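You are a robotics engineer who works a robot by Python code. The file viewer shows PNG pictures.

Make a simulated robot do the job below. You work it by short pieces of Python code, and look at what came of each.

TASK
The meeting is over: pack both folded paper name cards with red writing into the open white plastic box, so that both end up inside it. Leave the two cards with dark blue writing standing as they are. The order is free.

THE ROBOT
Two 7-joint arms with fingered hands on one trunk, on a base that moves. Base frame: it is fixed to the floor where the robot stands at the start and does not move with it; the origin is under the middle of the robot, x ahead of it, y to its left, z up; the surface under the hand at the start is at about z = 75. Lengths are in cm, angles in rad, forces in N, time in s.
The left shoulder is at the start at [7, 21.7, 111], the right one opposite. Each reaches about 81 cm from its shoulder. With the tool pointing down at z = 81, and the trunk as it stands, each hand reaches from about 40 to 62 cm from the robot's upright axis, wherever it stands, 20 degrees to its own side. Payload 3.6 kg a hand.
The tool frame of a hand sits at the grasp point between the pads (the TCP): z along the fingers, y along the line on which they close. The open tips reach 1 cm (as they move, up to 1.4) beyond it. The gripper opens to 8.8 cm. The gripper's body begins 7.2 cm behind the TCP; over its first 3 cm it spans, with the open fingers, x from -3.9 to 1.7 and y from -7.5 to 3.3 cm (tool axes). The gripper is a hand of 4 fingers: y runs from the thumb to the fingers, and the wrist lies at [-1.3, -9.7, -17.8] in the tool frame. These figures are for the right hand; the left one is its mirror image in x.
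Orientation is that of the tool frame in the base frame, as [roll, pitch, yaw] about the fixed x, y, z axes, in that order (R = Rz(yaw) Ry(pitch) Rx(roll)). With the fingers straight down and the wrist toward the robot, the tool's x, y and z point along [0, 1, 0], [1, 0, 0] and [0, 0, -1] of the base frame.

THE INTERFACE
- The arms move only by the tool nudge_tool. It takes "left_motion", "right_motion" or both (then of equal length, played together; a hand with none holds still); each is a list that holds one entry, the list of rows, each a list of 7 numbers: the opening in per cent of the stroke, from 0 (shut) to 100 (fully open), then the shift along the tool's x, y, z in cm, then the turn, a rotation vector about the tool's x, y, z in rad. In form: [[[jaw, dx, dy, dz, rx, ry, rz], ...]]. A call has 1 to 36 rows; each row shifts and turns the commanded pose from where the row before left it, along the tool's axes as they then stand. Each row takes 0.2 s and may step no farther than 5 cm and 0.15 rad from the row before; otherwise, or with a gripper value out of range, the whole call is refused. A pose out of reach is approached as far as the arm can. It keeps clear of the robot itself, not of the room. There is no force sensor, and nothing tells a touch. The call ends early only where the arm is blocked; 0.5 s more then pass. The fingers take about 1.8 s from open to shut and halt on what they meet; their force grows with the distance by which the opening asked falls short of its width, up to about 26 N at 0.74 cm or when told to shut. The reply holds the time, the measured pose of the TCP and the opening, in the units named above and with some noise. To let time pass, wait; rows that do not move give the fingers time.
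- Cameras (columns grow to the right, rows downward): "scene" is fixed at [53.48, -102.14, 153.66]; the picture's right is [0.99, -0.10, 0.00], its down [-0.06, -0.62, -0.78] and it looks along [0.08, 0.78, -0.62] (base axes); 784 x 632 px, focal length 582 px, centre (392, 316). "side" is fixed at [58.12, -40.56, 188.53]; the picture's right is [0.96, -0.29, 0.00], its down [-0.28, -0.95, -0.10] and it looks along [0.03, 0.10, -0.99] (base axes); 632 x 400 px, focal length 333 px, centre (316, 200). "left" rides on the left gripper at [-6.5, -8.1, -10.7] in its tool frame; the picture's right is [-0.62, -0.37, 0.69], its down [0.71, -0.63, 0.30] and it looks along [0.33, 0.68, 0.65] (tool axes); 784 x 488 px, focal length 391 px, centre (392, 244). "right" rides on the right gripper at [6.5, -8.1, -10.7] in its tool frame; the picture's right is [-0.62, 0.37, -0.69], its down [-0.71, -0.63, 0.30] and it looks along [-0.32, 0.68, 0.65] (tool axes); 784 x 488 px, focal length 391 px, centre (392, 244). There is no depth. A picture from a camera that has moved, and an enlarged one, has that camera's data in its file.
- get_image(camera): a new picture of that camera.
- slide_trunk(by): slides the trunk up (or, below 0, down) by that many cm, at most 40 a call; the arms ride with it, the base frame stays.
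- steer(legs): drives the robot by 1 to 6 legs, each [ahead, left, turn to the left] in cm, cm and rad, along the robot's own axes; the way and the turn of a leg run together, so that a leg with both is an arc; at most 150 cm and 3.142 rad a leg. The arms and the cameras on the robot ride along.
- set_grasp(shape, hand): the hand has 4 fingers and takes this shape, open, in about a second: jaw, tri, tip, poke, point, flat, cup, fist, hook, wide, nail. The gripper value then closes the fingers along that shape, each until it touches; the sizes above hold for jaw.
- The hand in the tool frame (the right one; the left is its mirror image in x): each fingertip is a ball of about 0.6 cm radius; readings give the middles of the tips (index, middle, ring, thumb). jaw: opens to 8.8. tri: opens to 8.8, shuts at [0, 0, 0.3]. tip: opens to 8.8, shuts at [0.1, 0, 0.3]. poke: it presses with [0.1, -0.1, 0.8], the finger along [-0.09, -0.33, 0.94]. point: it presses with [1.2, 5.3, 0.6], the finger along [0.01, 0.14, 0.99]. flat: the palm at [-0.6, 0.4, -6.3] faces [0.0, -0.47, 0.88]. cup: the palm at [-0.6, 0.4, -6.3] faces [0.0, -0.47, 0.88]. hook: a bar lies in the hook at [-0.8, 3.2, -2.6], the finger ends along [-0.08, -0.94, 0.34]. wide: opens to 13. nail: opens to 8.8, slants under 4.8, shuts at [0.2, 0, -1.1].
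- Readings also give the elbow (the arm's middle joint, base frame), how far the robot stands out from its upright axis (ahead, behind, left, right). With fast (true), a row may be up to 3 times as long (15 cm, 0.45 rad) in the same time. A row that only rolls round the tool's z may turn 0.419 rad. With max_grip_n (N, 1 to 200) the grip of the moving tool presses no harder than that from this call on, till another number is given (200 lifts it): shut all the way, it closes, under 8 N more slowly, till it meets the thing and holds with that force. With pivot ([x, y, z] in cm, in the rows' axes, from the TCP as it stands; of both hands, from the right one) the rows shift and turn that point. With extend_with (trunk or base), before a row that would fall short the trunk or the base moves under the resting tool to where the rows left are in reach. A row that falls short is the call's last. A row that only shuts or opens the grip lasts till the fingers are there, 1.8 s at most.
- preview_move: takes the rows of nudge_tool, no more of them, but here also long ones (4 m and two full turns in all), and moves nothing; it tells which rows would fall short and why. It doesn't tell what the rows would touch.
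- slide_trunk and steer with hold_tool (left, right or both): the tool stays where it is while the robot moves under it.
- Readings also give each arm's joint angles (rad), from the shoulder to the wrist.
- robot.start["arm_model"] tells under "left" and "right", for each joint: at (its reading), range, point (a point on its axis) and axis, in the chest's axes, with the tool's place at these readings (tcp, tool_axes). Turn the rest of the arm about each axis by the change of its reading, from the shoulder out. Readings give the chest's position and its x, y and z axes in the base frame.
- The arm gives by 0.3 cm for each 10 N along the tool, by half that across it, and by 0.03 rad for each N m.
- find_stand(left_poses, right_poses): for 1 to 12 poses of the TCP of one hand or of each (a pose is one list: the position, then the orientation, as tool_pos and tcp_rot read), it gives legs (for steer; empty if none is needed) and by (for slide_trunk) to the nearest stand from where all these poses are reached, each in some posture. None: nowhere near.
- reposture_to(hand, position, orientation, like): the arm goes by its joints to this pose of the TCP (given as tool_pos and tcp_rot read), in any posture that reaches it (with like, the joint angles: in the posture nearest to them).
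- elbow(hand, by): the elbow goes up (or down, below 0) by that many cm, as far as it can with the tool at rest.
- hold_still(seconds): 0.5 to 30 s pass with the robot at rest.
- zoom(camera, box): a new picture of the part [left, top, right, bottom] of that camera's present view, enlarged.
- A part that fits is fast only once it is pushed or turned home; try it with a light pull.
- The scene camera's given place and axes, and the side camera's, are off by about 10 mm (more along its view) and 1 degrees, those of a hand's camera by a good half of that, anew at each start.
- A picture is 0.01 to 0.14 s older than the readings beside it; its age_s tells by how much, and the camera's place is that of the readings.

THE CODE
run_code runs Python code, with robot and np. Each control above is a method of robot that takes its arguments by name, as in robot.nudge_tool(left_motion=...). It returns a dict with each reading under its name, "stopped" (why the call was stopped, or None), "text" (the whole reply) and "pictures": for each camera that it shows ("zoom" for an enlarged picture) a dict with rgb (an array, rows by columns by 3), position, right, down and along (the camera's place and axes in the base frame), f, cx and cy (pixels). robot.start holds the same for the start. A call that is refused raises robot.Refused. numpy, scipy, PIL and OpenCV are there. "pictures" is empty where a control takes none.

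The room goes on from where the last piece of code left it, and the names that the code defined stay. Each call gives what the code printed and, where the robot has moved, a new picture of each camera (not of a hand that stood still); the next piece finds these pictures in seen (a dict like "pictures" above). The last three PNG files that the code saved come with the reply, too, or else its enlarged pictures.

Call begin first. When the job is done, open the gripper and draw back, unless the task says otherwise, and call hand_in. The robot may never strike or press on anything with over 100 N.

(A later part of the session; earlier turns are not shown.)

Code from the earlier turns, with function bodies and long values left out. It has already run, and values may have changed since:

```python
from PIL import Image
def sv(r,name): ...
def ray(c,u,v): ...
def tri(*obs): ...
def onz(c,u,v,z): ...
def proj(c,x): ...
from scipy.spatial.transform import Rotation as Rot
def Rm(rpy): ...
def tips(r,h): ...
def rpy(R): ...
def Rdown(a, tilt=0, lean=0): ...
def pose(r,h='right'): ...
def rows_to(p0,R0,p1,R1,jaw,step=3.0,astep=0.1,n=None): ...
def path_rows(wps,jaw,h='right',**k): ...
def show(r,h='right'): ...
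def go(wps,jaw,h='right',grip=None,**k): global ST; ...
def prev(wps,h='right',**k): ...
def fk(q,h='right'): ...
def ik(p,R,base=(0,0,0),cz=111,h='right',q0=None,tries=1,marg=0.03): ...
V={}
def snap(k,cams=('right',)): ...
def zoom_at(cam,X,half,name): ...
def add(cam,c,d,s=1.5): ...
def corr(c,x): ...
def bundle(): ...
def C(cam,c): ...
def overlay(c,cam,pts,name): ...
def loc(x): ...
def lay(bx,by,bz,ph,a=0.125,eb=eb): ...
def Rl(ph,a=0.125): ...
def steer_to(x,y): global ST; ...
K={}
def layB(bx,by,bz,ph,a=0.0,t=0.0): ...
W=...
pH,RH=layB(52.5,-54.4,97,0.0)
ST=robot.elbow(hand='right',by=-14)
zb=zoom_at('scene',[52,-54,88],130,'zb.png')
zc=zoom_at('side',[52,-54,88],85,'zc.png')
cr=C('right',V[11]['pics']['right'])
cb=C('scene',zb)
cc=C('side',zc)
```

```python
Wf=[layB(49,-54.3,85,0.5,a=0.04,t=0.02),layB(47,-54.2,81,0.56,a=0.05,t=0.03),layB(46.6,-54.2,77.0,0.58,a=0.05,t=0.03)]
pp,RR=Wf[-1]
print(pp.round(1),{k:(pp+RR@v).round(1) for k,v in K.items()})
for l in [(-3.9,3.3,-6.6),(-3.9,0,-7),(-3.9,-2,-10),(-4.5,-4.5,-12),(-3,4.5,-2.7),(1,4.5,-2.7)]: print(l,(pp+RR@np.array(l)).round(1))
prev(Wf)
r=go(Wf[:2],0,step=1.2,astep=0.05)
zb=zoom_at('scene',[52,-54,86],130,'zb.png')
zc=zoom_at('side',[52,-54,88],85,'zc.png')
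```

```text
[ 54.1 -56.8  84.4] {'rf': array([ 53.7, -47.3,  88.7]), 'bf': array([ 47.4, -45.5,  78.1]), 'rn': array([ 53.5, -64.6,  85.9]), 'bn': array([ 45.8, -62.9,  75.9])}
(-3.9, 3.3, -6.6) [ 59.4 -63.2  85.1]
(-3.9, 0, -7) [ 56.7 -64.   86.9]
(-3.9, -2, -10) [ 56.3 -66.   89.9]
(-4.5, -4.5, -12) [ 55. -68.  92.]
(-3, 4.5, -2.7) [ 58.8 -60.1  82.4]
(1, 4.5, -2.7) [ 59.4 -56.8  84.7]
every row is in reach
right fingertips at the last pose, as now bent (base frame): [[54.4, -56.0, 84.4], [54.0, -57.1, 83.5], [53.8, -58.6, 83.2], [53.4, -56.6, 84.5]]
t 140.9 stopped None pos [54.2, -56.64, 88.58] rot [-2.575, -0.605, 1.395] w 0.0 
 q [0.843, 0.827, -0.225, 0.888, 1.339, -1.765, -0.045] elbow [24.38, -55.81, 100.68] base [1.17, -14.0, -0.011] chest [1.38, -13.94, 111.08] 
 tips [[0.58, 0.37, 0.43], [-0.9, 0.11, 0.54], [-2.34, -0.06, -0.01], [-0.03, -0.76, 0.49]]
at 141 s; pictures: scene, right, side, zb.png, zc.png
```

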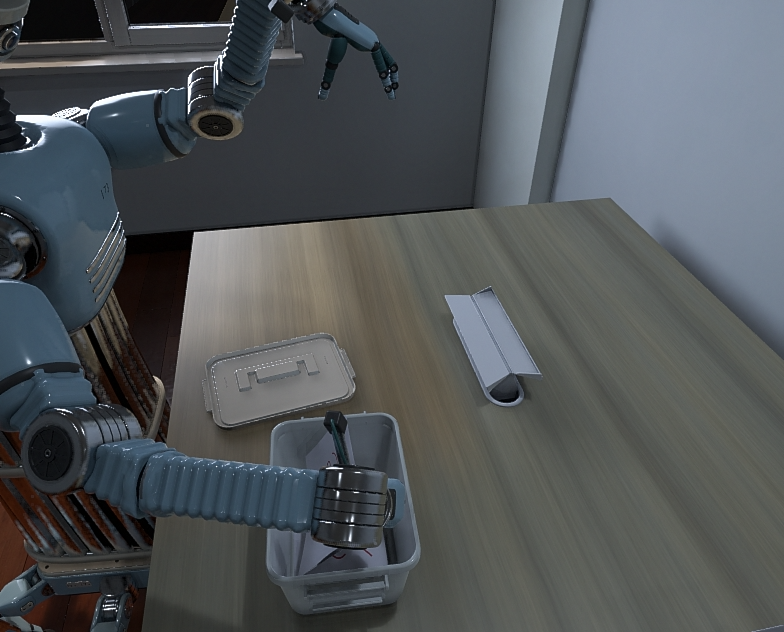

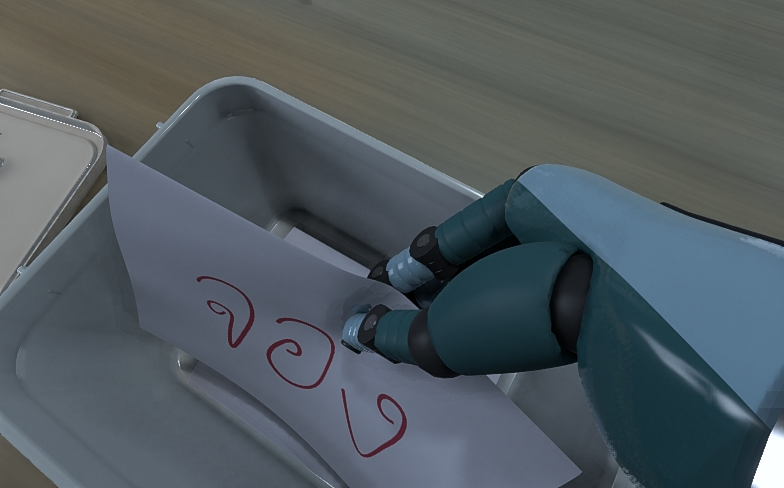

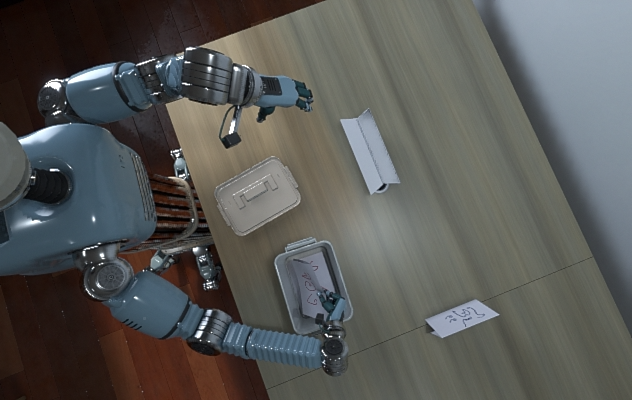

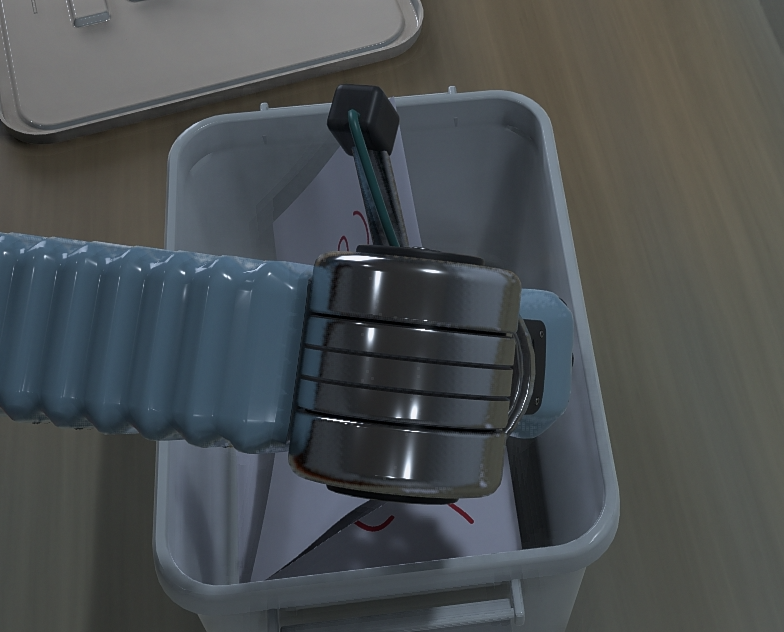

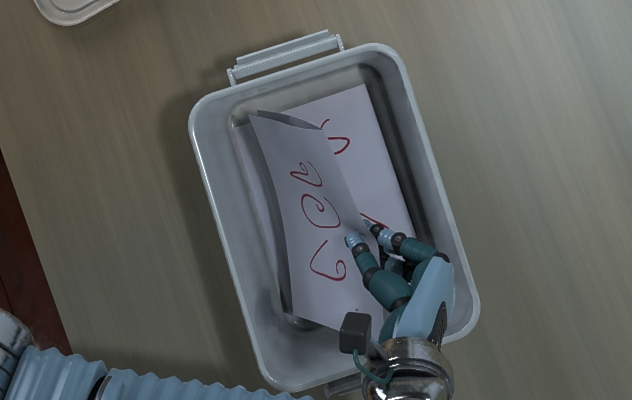

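```python
pF,RF=Wf[-1];pF=pF+[-0.2,0.2,0.3]
r=go([(pF,RF)],0,step=0.9,astep=0.05)
ST=robot.nudge_tool(right_motion=[[[12,0,0,0,0,0,0],[22,0,0,0,0,0,0],[35,0,0,0,0,0,0],[35,0,0,0,0,0,0],[35,0,0,0,0,0,0]]]);show(ST)
zb=zoom_at('scene',[52,-54,86],130,'zb.png')
zc=zoom_at('side',[52,-54,88],85,'zc.png')
```

```text
t 142.2 stopped None pos [54.11, -56.65, 84.62] rot [-2.541, -0.612, 1.376] w 0.0 
 q [0.831, 0.789, -0.243, 0.791, 1.318, -1.719, -0.113] elbow [24.58, -55.32, 99.71] base [1.17, -14.0, -0.011] chest [1.42, -13.93, 111.08] 
 tips [[0.58, 0.37, 0.43], [-0.9, 0.11, 0.54], [-2.34, -0.06, -0.01], [-0.03, -0.76, 0.49]]
t 144.6 stopped None pos [54.09, -56.64, 84.66] rot [-2.541, -0.612, 1.376] w 3.03 
 q [0.829, 0.789, -0.243, 0.792, 1.318, -1.719, -0.112] elbow [24.58, -55.32, 99.71] base [1.17, -14.0, -0.011] chest [1.39, -13.94, 111.08] 
 tips [[0.45, 2.1, 0.35], [-0.97, 2.05, 0.39], [-2.29, 2.23, -0.02], [-0.08, -2.18, 0.24]]
at 145 s; pictures: scene, right, side, zb.png, zc.png
```

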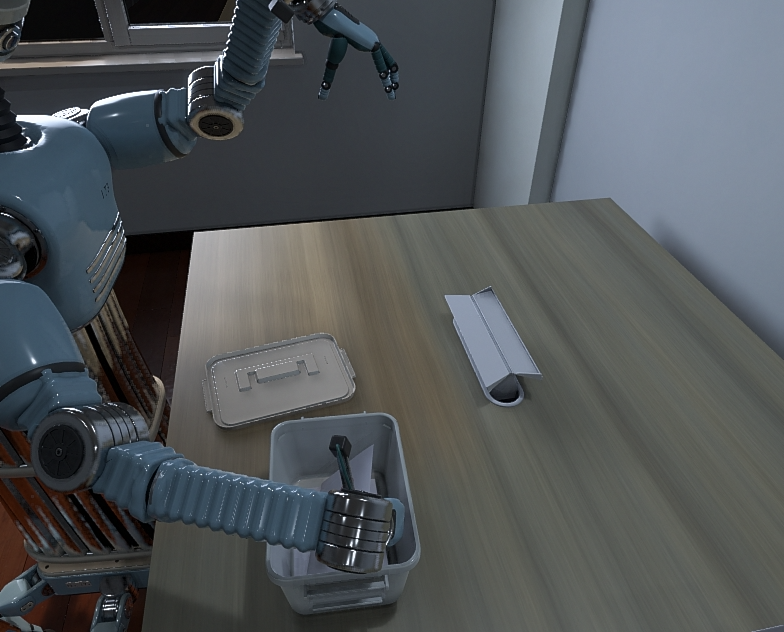

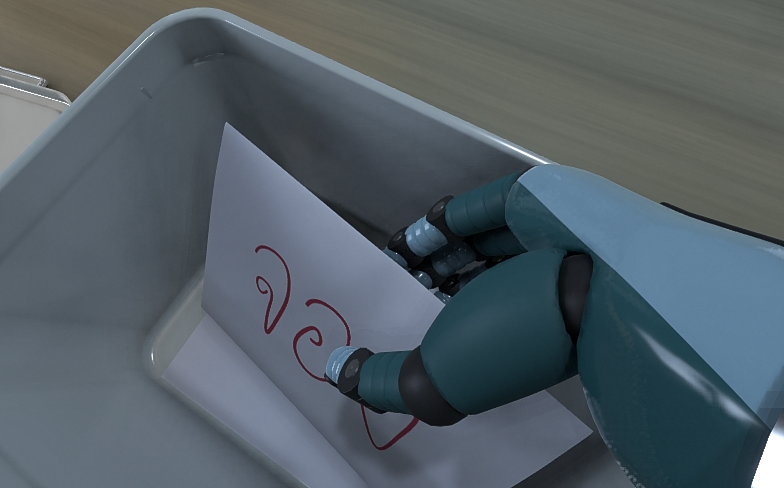

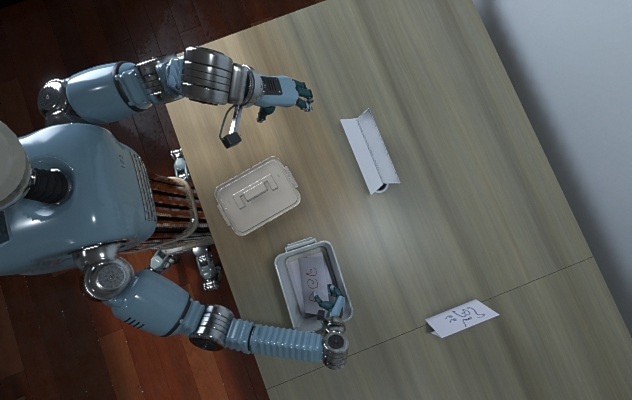

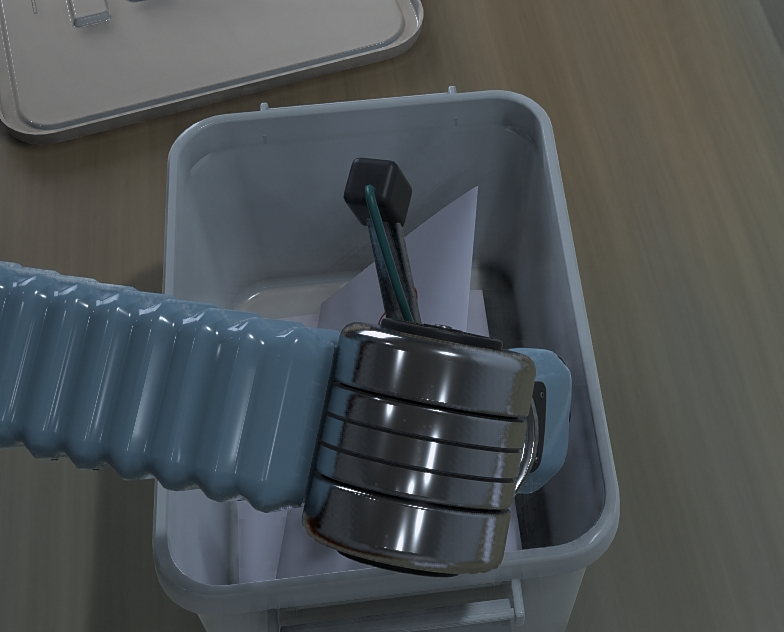

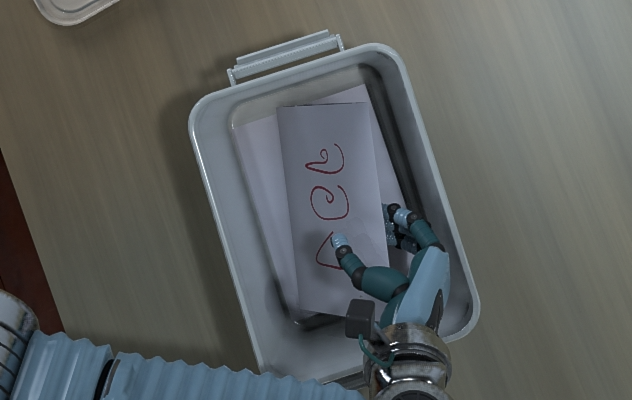

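```python
R2=Rot.from_rotvec([0,0.12,0]).as_matrix()@Rdown(0.05,0.4)
p2=np.array([55.2,-56.6,85.6])
p,R=pose(ST)
for s in (0,0.5,1):
    Rs=R@Rot.from_rotvec(Rot.from_matrix(R.T@R2).as_rotvec()*s).as_matrix();ps=p+(p2-p)*s
    print(s,[(ps+Rs@np.array(l)).round(1) for l in [(-3,3.66,-6.6),(1,3.5,-6.6),(-3,4.6,-2.7),(1,4.6,-2.7),(-2.3,2.2,0)]])
r=go([(p2,R2)],35,step=0.4,astep=0.05)
zb=zoom_at('scene',[52,-54,86],130,'zb.png')
zc=zoom_at('side',[52,-54,88],85,'zc.png')
```

```text
0 [array([ 59.9, -62.3,  85.7]), array([ 60.4, -59.1,  88.1]), array([ 58.9, -59.9,  82.6]), array([ 59.5, -56.7,  84.9]), array([ 55.6, -58.1,  82.3])]
0.5 [array([ 59.9, -62.1,  87.9]), array([ 60.1, -58.7,  90. ]), array([ 59.6, -60.1,  84.5]), array([ 59.9, -56.6,  86.4]), array([ 56.6, -58.4,  83.3])]
1 [array([ 59.7, -61.7,  90. ]), array([ 59.5, -58.1,  91.6]), array([ 60.1, -60.2,  86.3]), array([ 60.1, -56.5,  87.9]), array([ 57.4, -58.6,  84.4])]
t 147.1 stopped None pos [55.09, -56.49, 85.63] rot [-3.009, -0.404, 1.57] w 3.03 
 q [0.382, 0.949, -0.049, 1.377, 1.347, -1.323, -0.038] elbow [16.88, -58.31, 97.01] base [1.17, -14.0, -0.011] chest [1.4, -13.93, 111.04] 
 tips [[0.45, 2.1, 0.35], [-0.97, 2.05, 0.39], [-2.29, 2.23, -0.02], [-0.08, -2.18, 0.24]]
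at 148 s; pictures: scene, right, side, zb.png, zc.png
```

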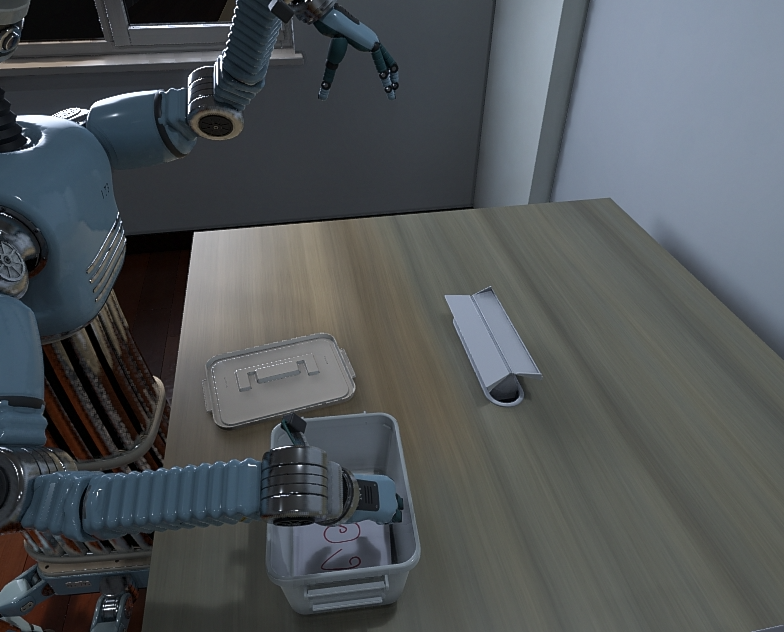

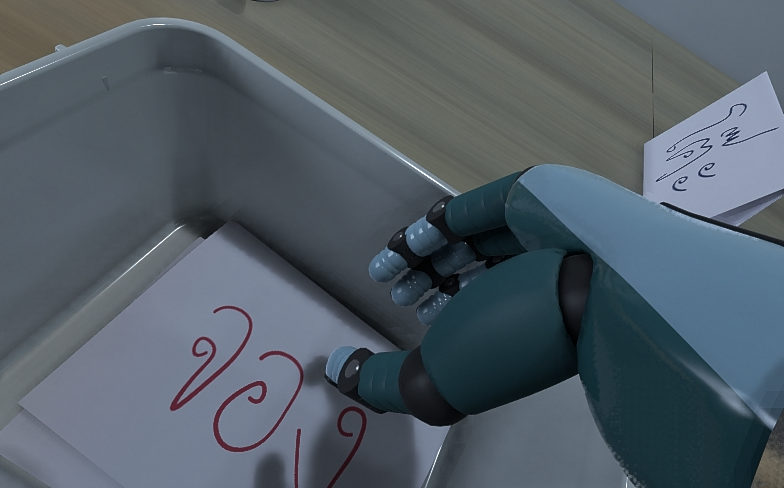

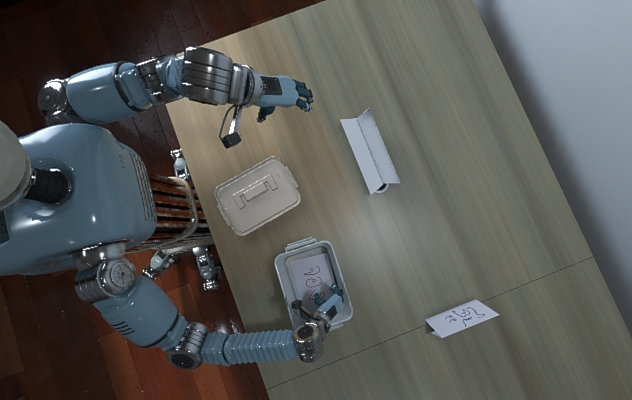

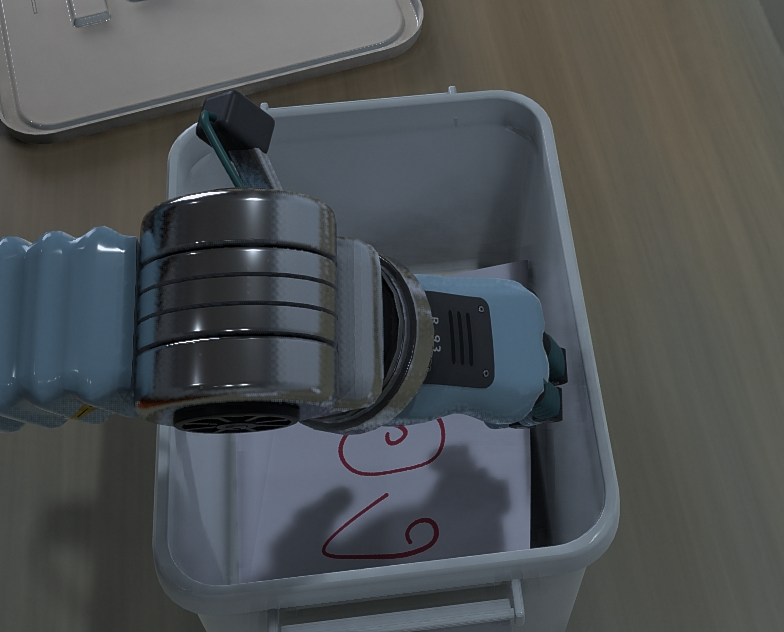

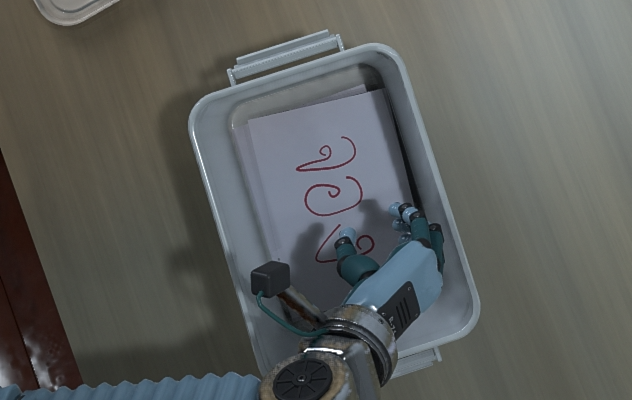

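```python
r=go([([54.4,-56.4,91],R2),([52,-57,104],Rdown(-0.1,0.2))],35,step=2,astep=0.06)
r=go([([44,-70,106],Rdown(-0.9,0,-0.15))],100,step=2.5,astep=0.08)
ST=robot.hold_still(seconds=2)
snap(12)
Image.fromarray(V[12]['pics']['right']['rgb']).save('h.png')
zb=zoom_at('scene',[52,-54,84],130,'zb.png')
zc=sv(robot.zoom(camera='side',box=[250,220,520,400]),'zc.png')
```

```text
t 150.2 stopped None pos [52.16, -56.94, 103.94] rot [-3.14, -0.195, 1.467] w 3.03 
 q [0.449, 1.206, 0.099, 1.747, 1.295, -1.501, 0.316] elbow [14.67, -61.9, 103.52] base [1.17, -14.0, -0.011] chest [1.43, -13.96, 111.04] 
 tips [[0.45, 2.1, 0.35], [-0.97, 2.05, 0.39], [-2.29, 2.23, -0.02], [-0.08, -2.18, 0.24]]
t 152.7 stopped None pos [43.87, -70.22, 106.06] rot [2.993, -0.006, 0.672] w 8.3 
 q [0.009, 1.154, 0.637, 1.937, 0.661, -1.752, 0.717] elbow [10.09, -61.74, 101.17] base [1.17, -14.0, -0.011] chest [1.39, -13.94, 111.04] 
 tips [[0.47, 5.07, 0.2], [-1.01, 4.97, 0.26], [-2.27, 5.16, 0.13], [-0.02, -5.01, 0.11]]
at 155 s; pictures: scene, right, side, h.png, zb.png, zc.png
```

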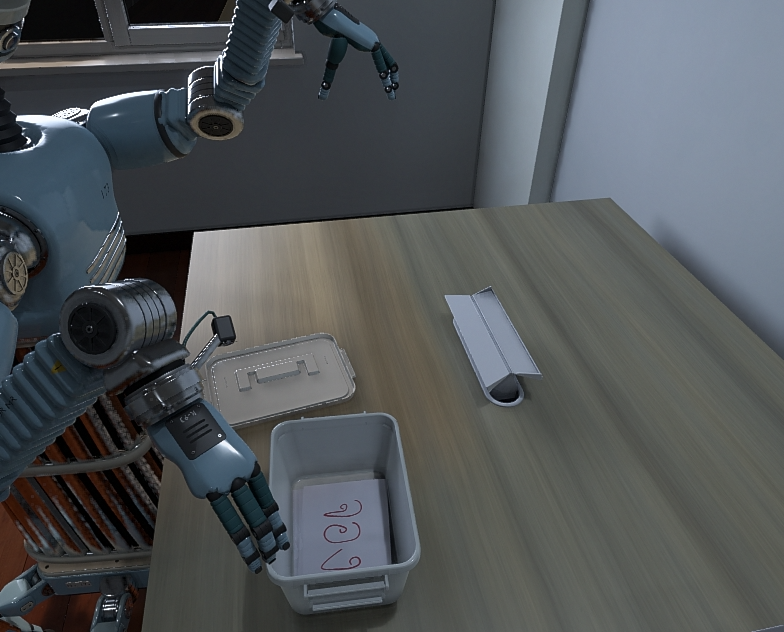

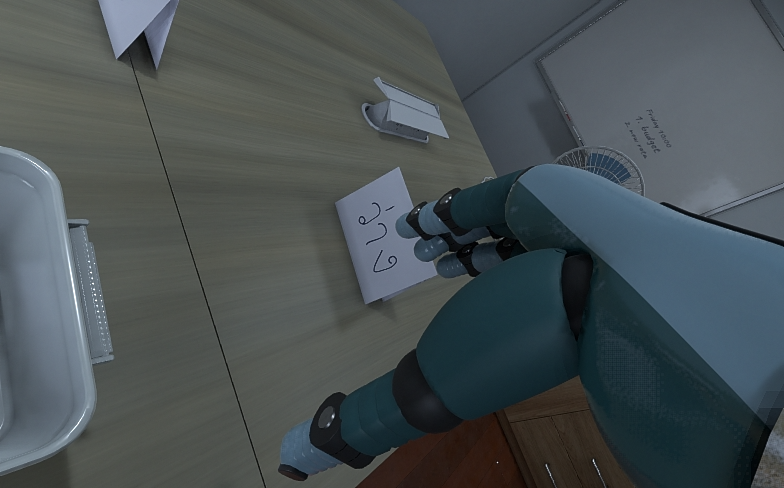

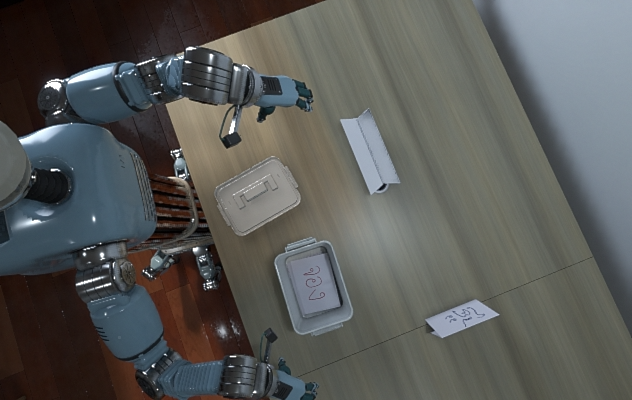

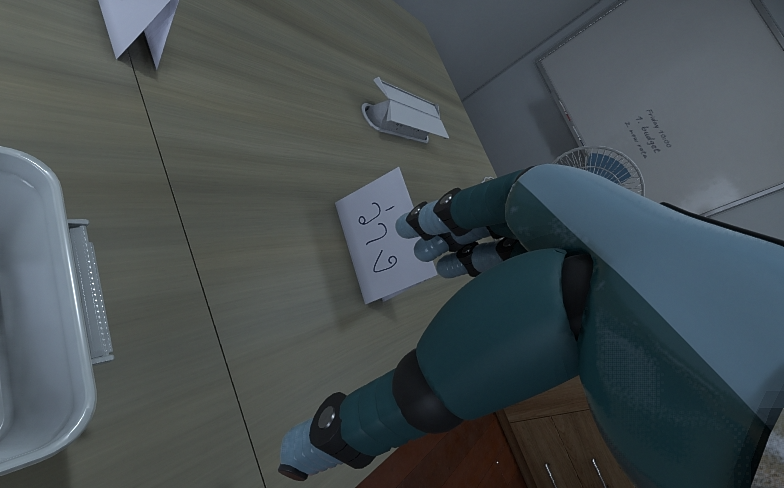

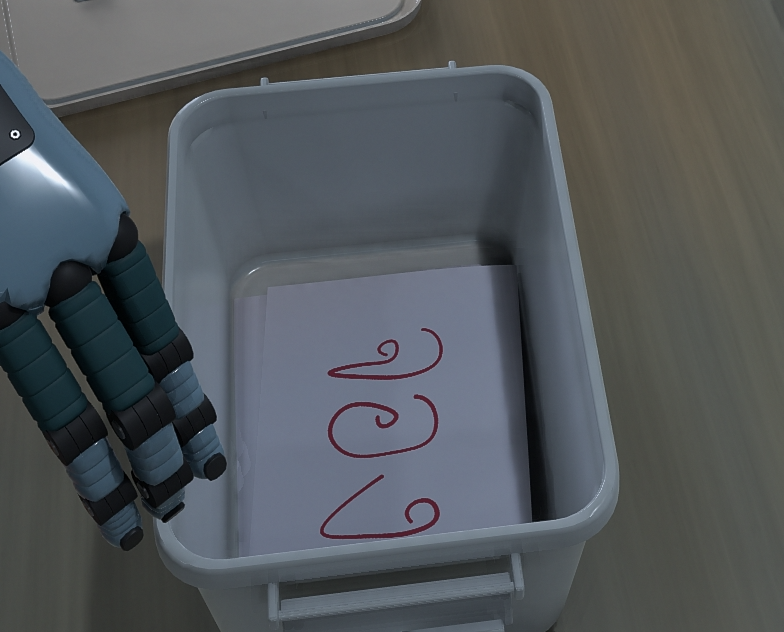

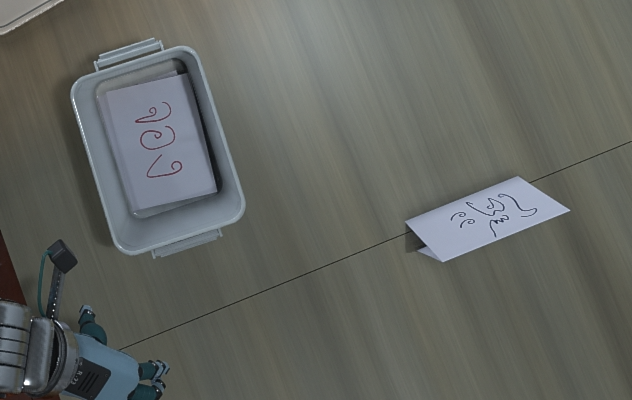

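```python
r=go([([32,-62,108],Rdown(-0.3))],100,step=2.5,astep=0.08)
ST=robot.hold_still(seconds=1)
```

```text
t 156.9 stopped None pos [31.81, -61.81, 107.93] rot [3.137, -0.001, 1.266] w 8.3 
 q [-0.314, 0.984, 1.269, 2.238, 1.257, -1.97, 0.272] elbow [4.6, -60.45, 98.12] base [1.17, -14.0, -0.011] chest [1.35, -13.93, 110.89] 
 tips [[0.47, 5.07, 0.2], [-1.01, 4.97, 0.26], [-2.27, 5.16, 0.13], [-0.02, -5.01, 0.11]]
at 158 s; pictures: scene, right, side
```

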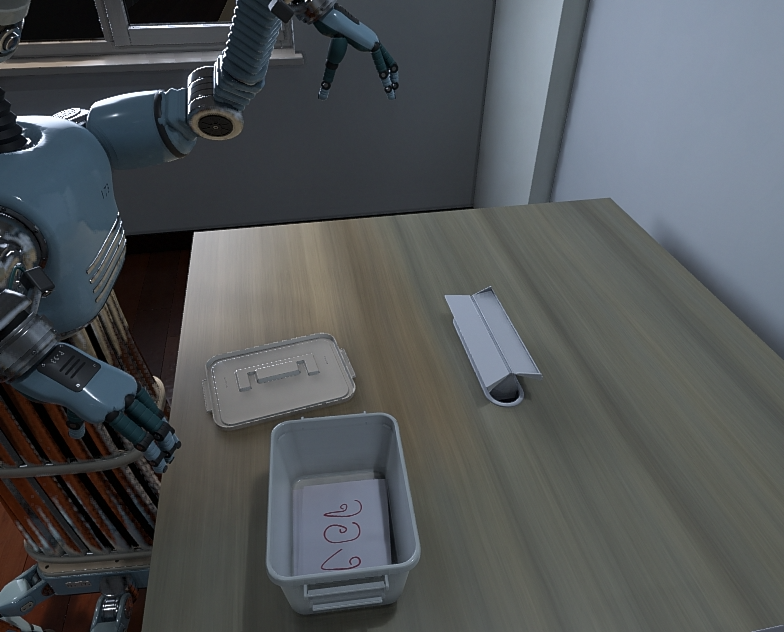

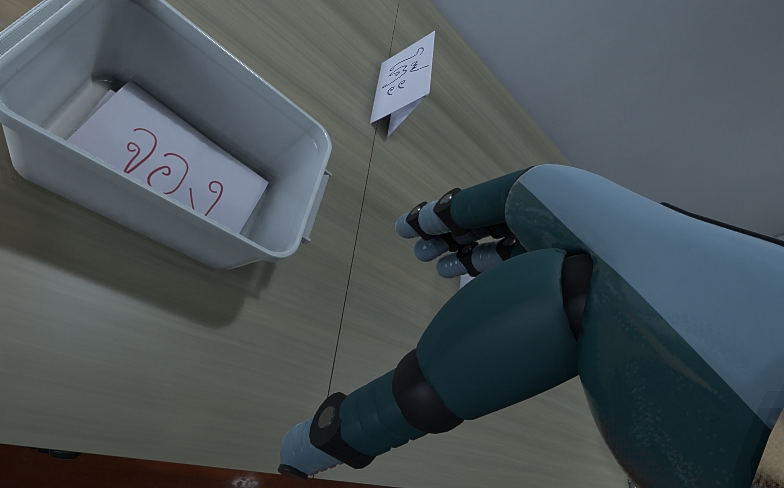

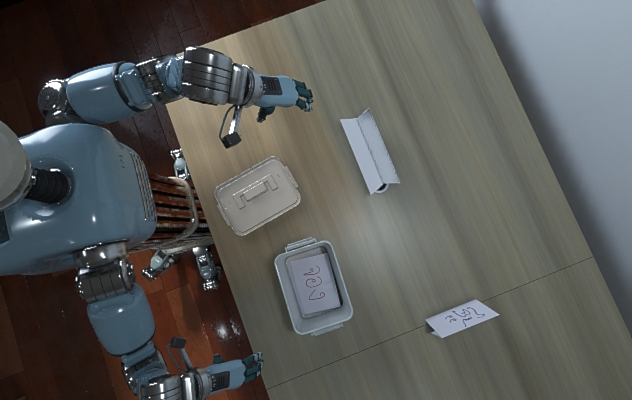

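Request:
hand_in()

```text
Handed in.
```

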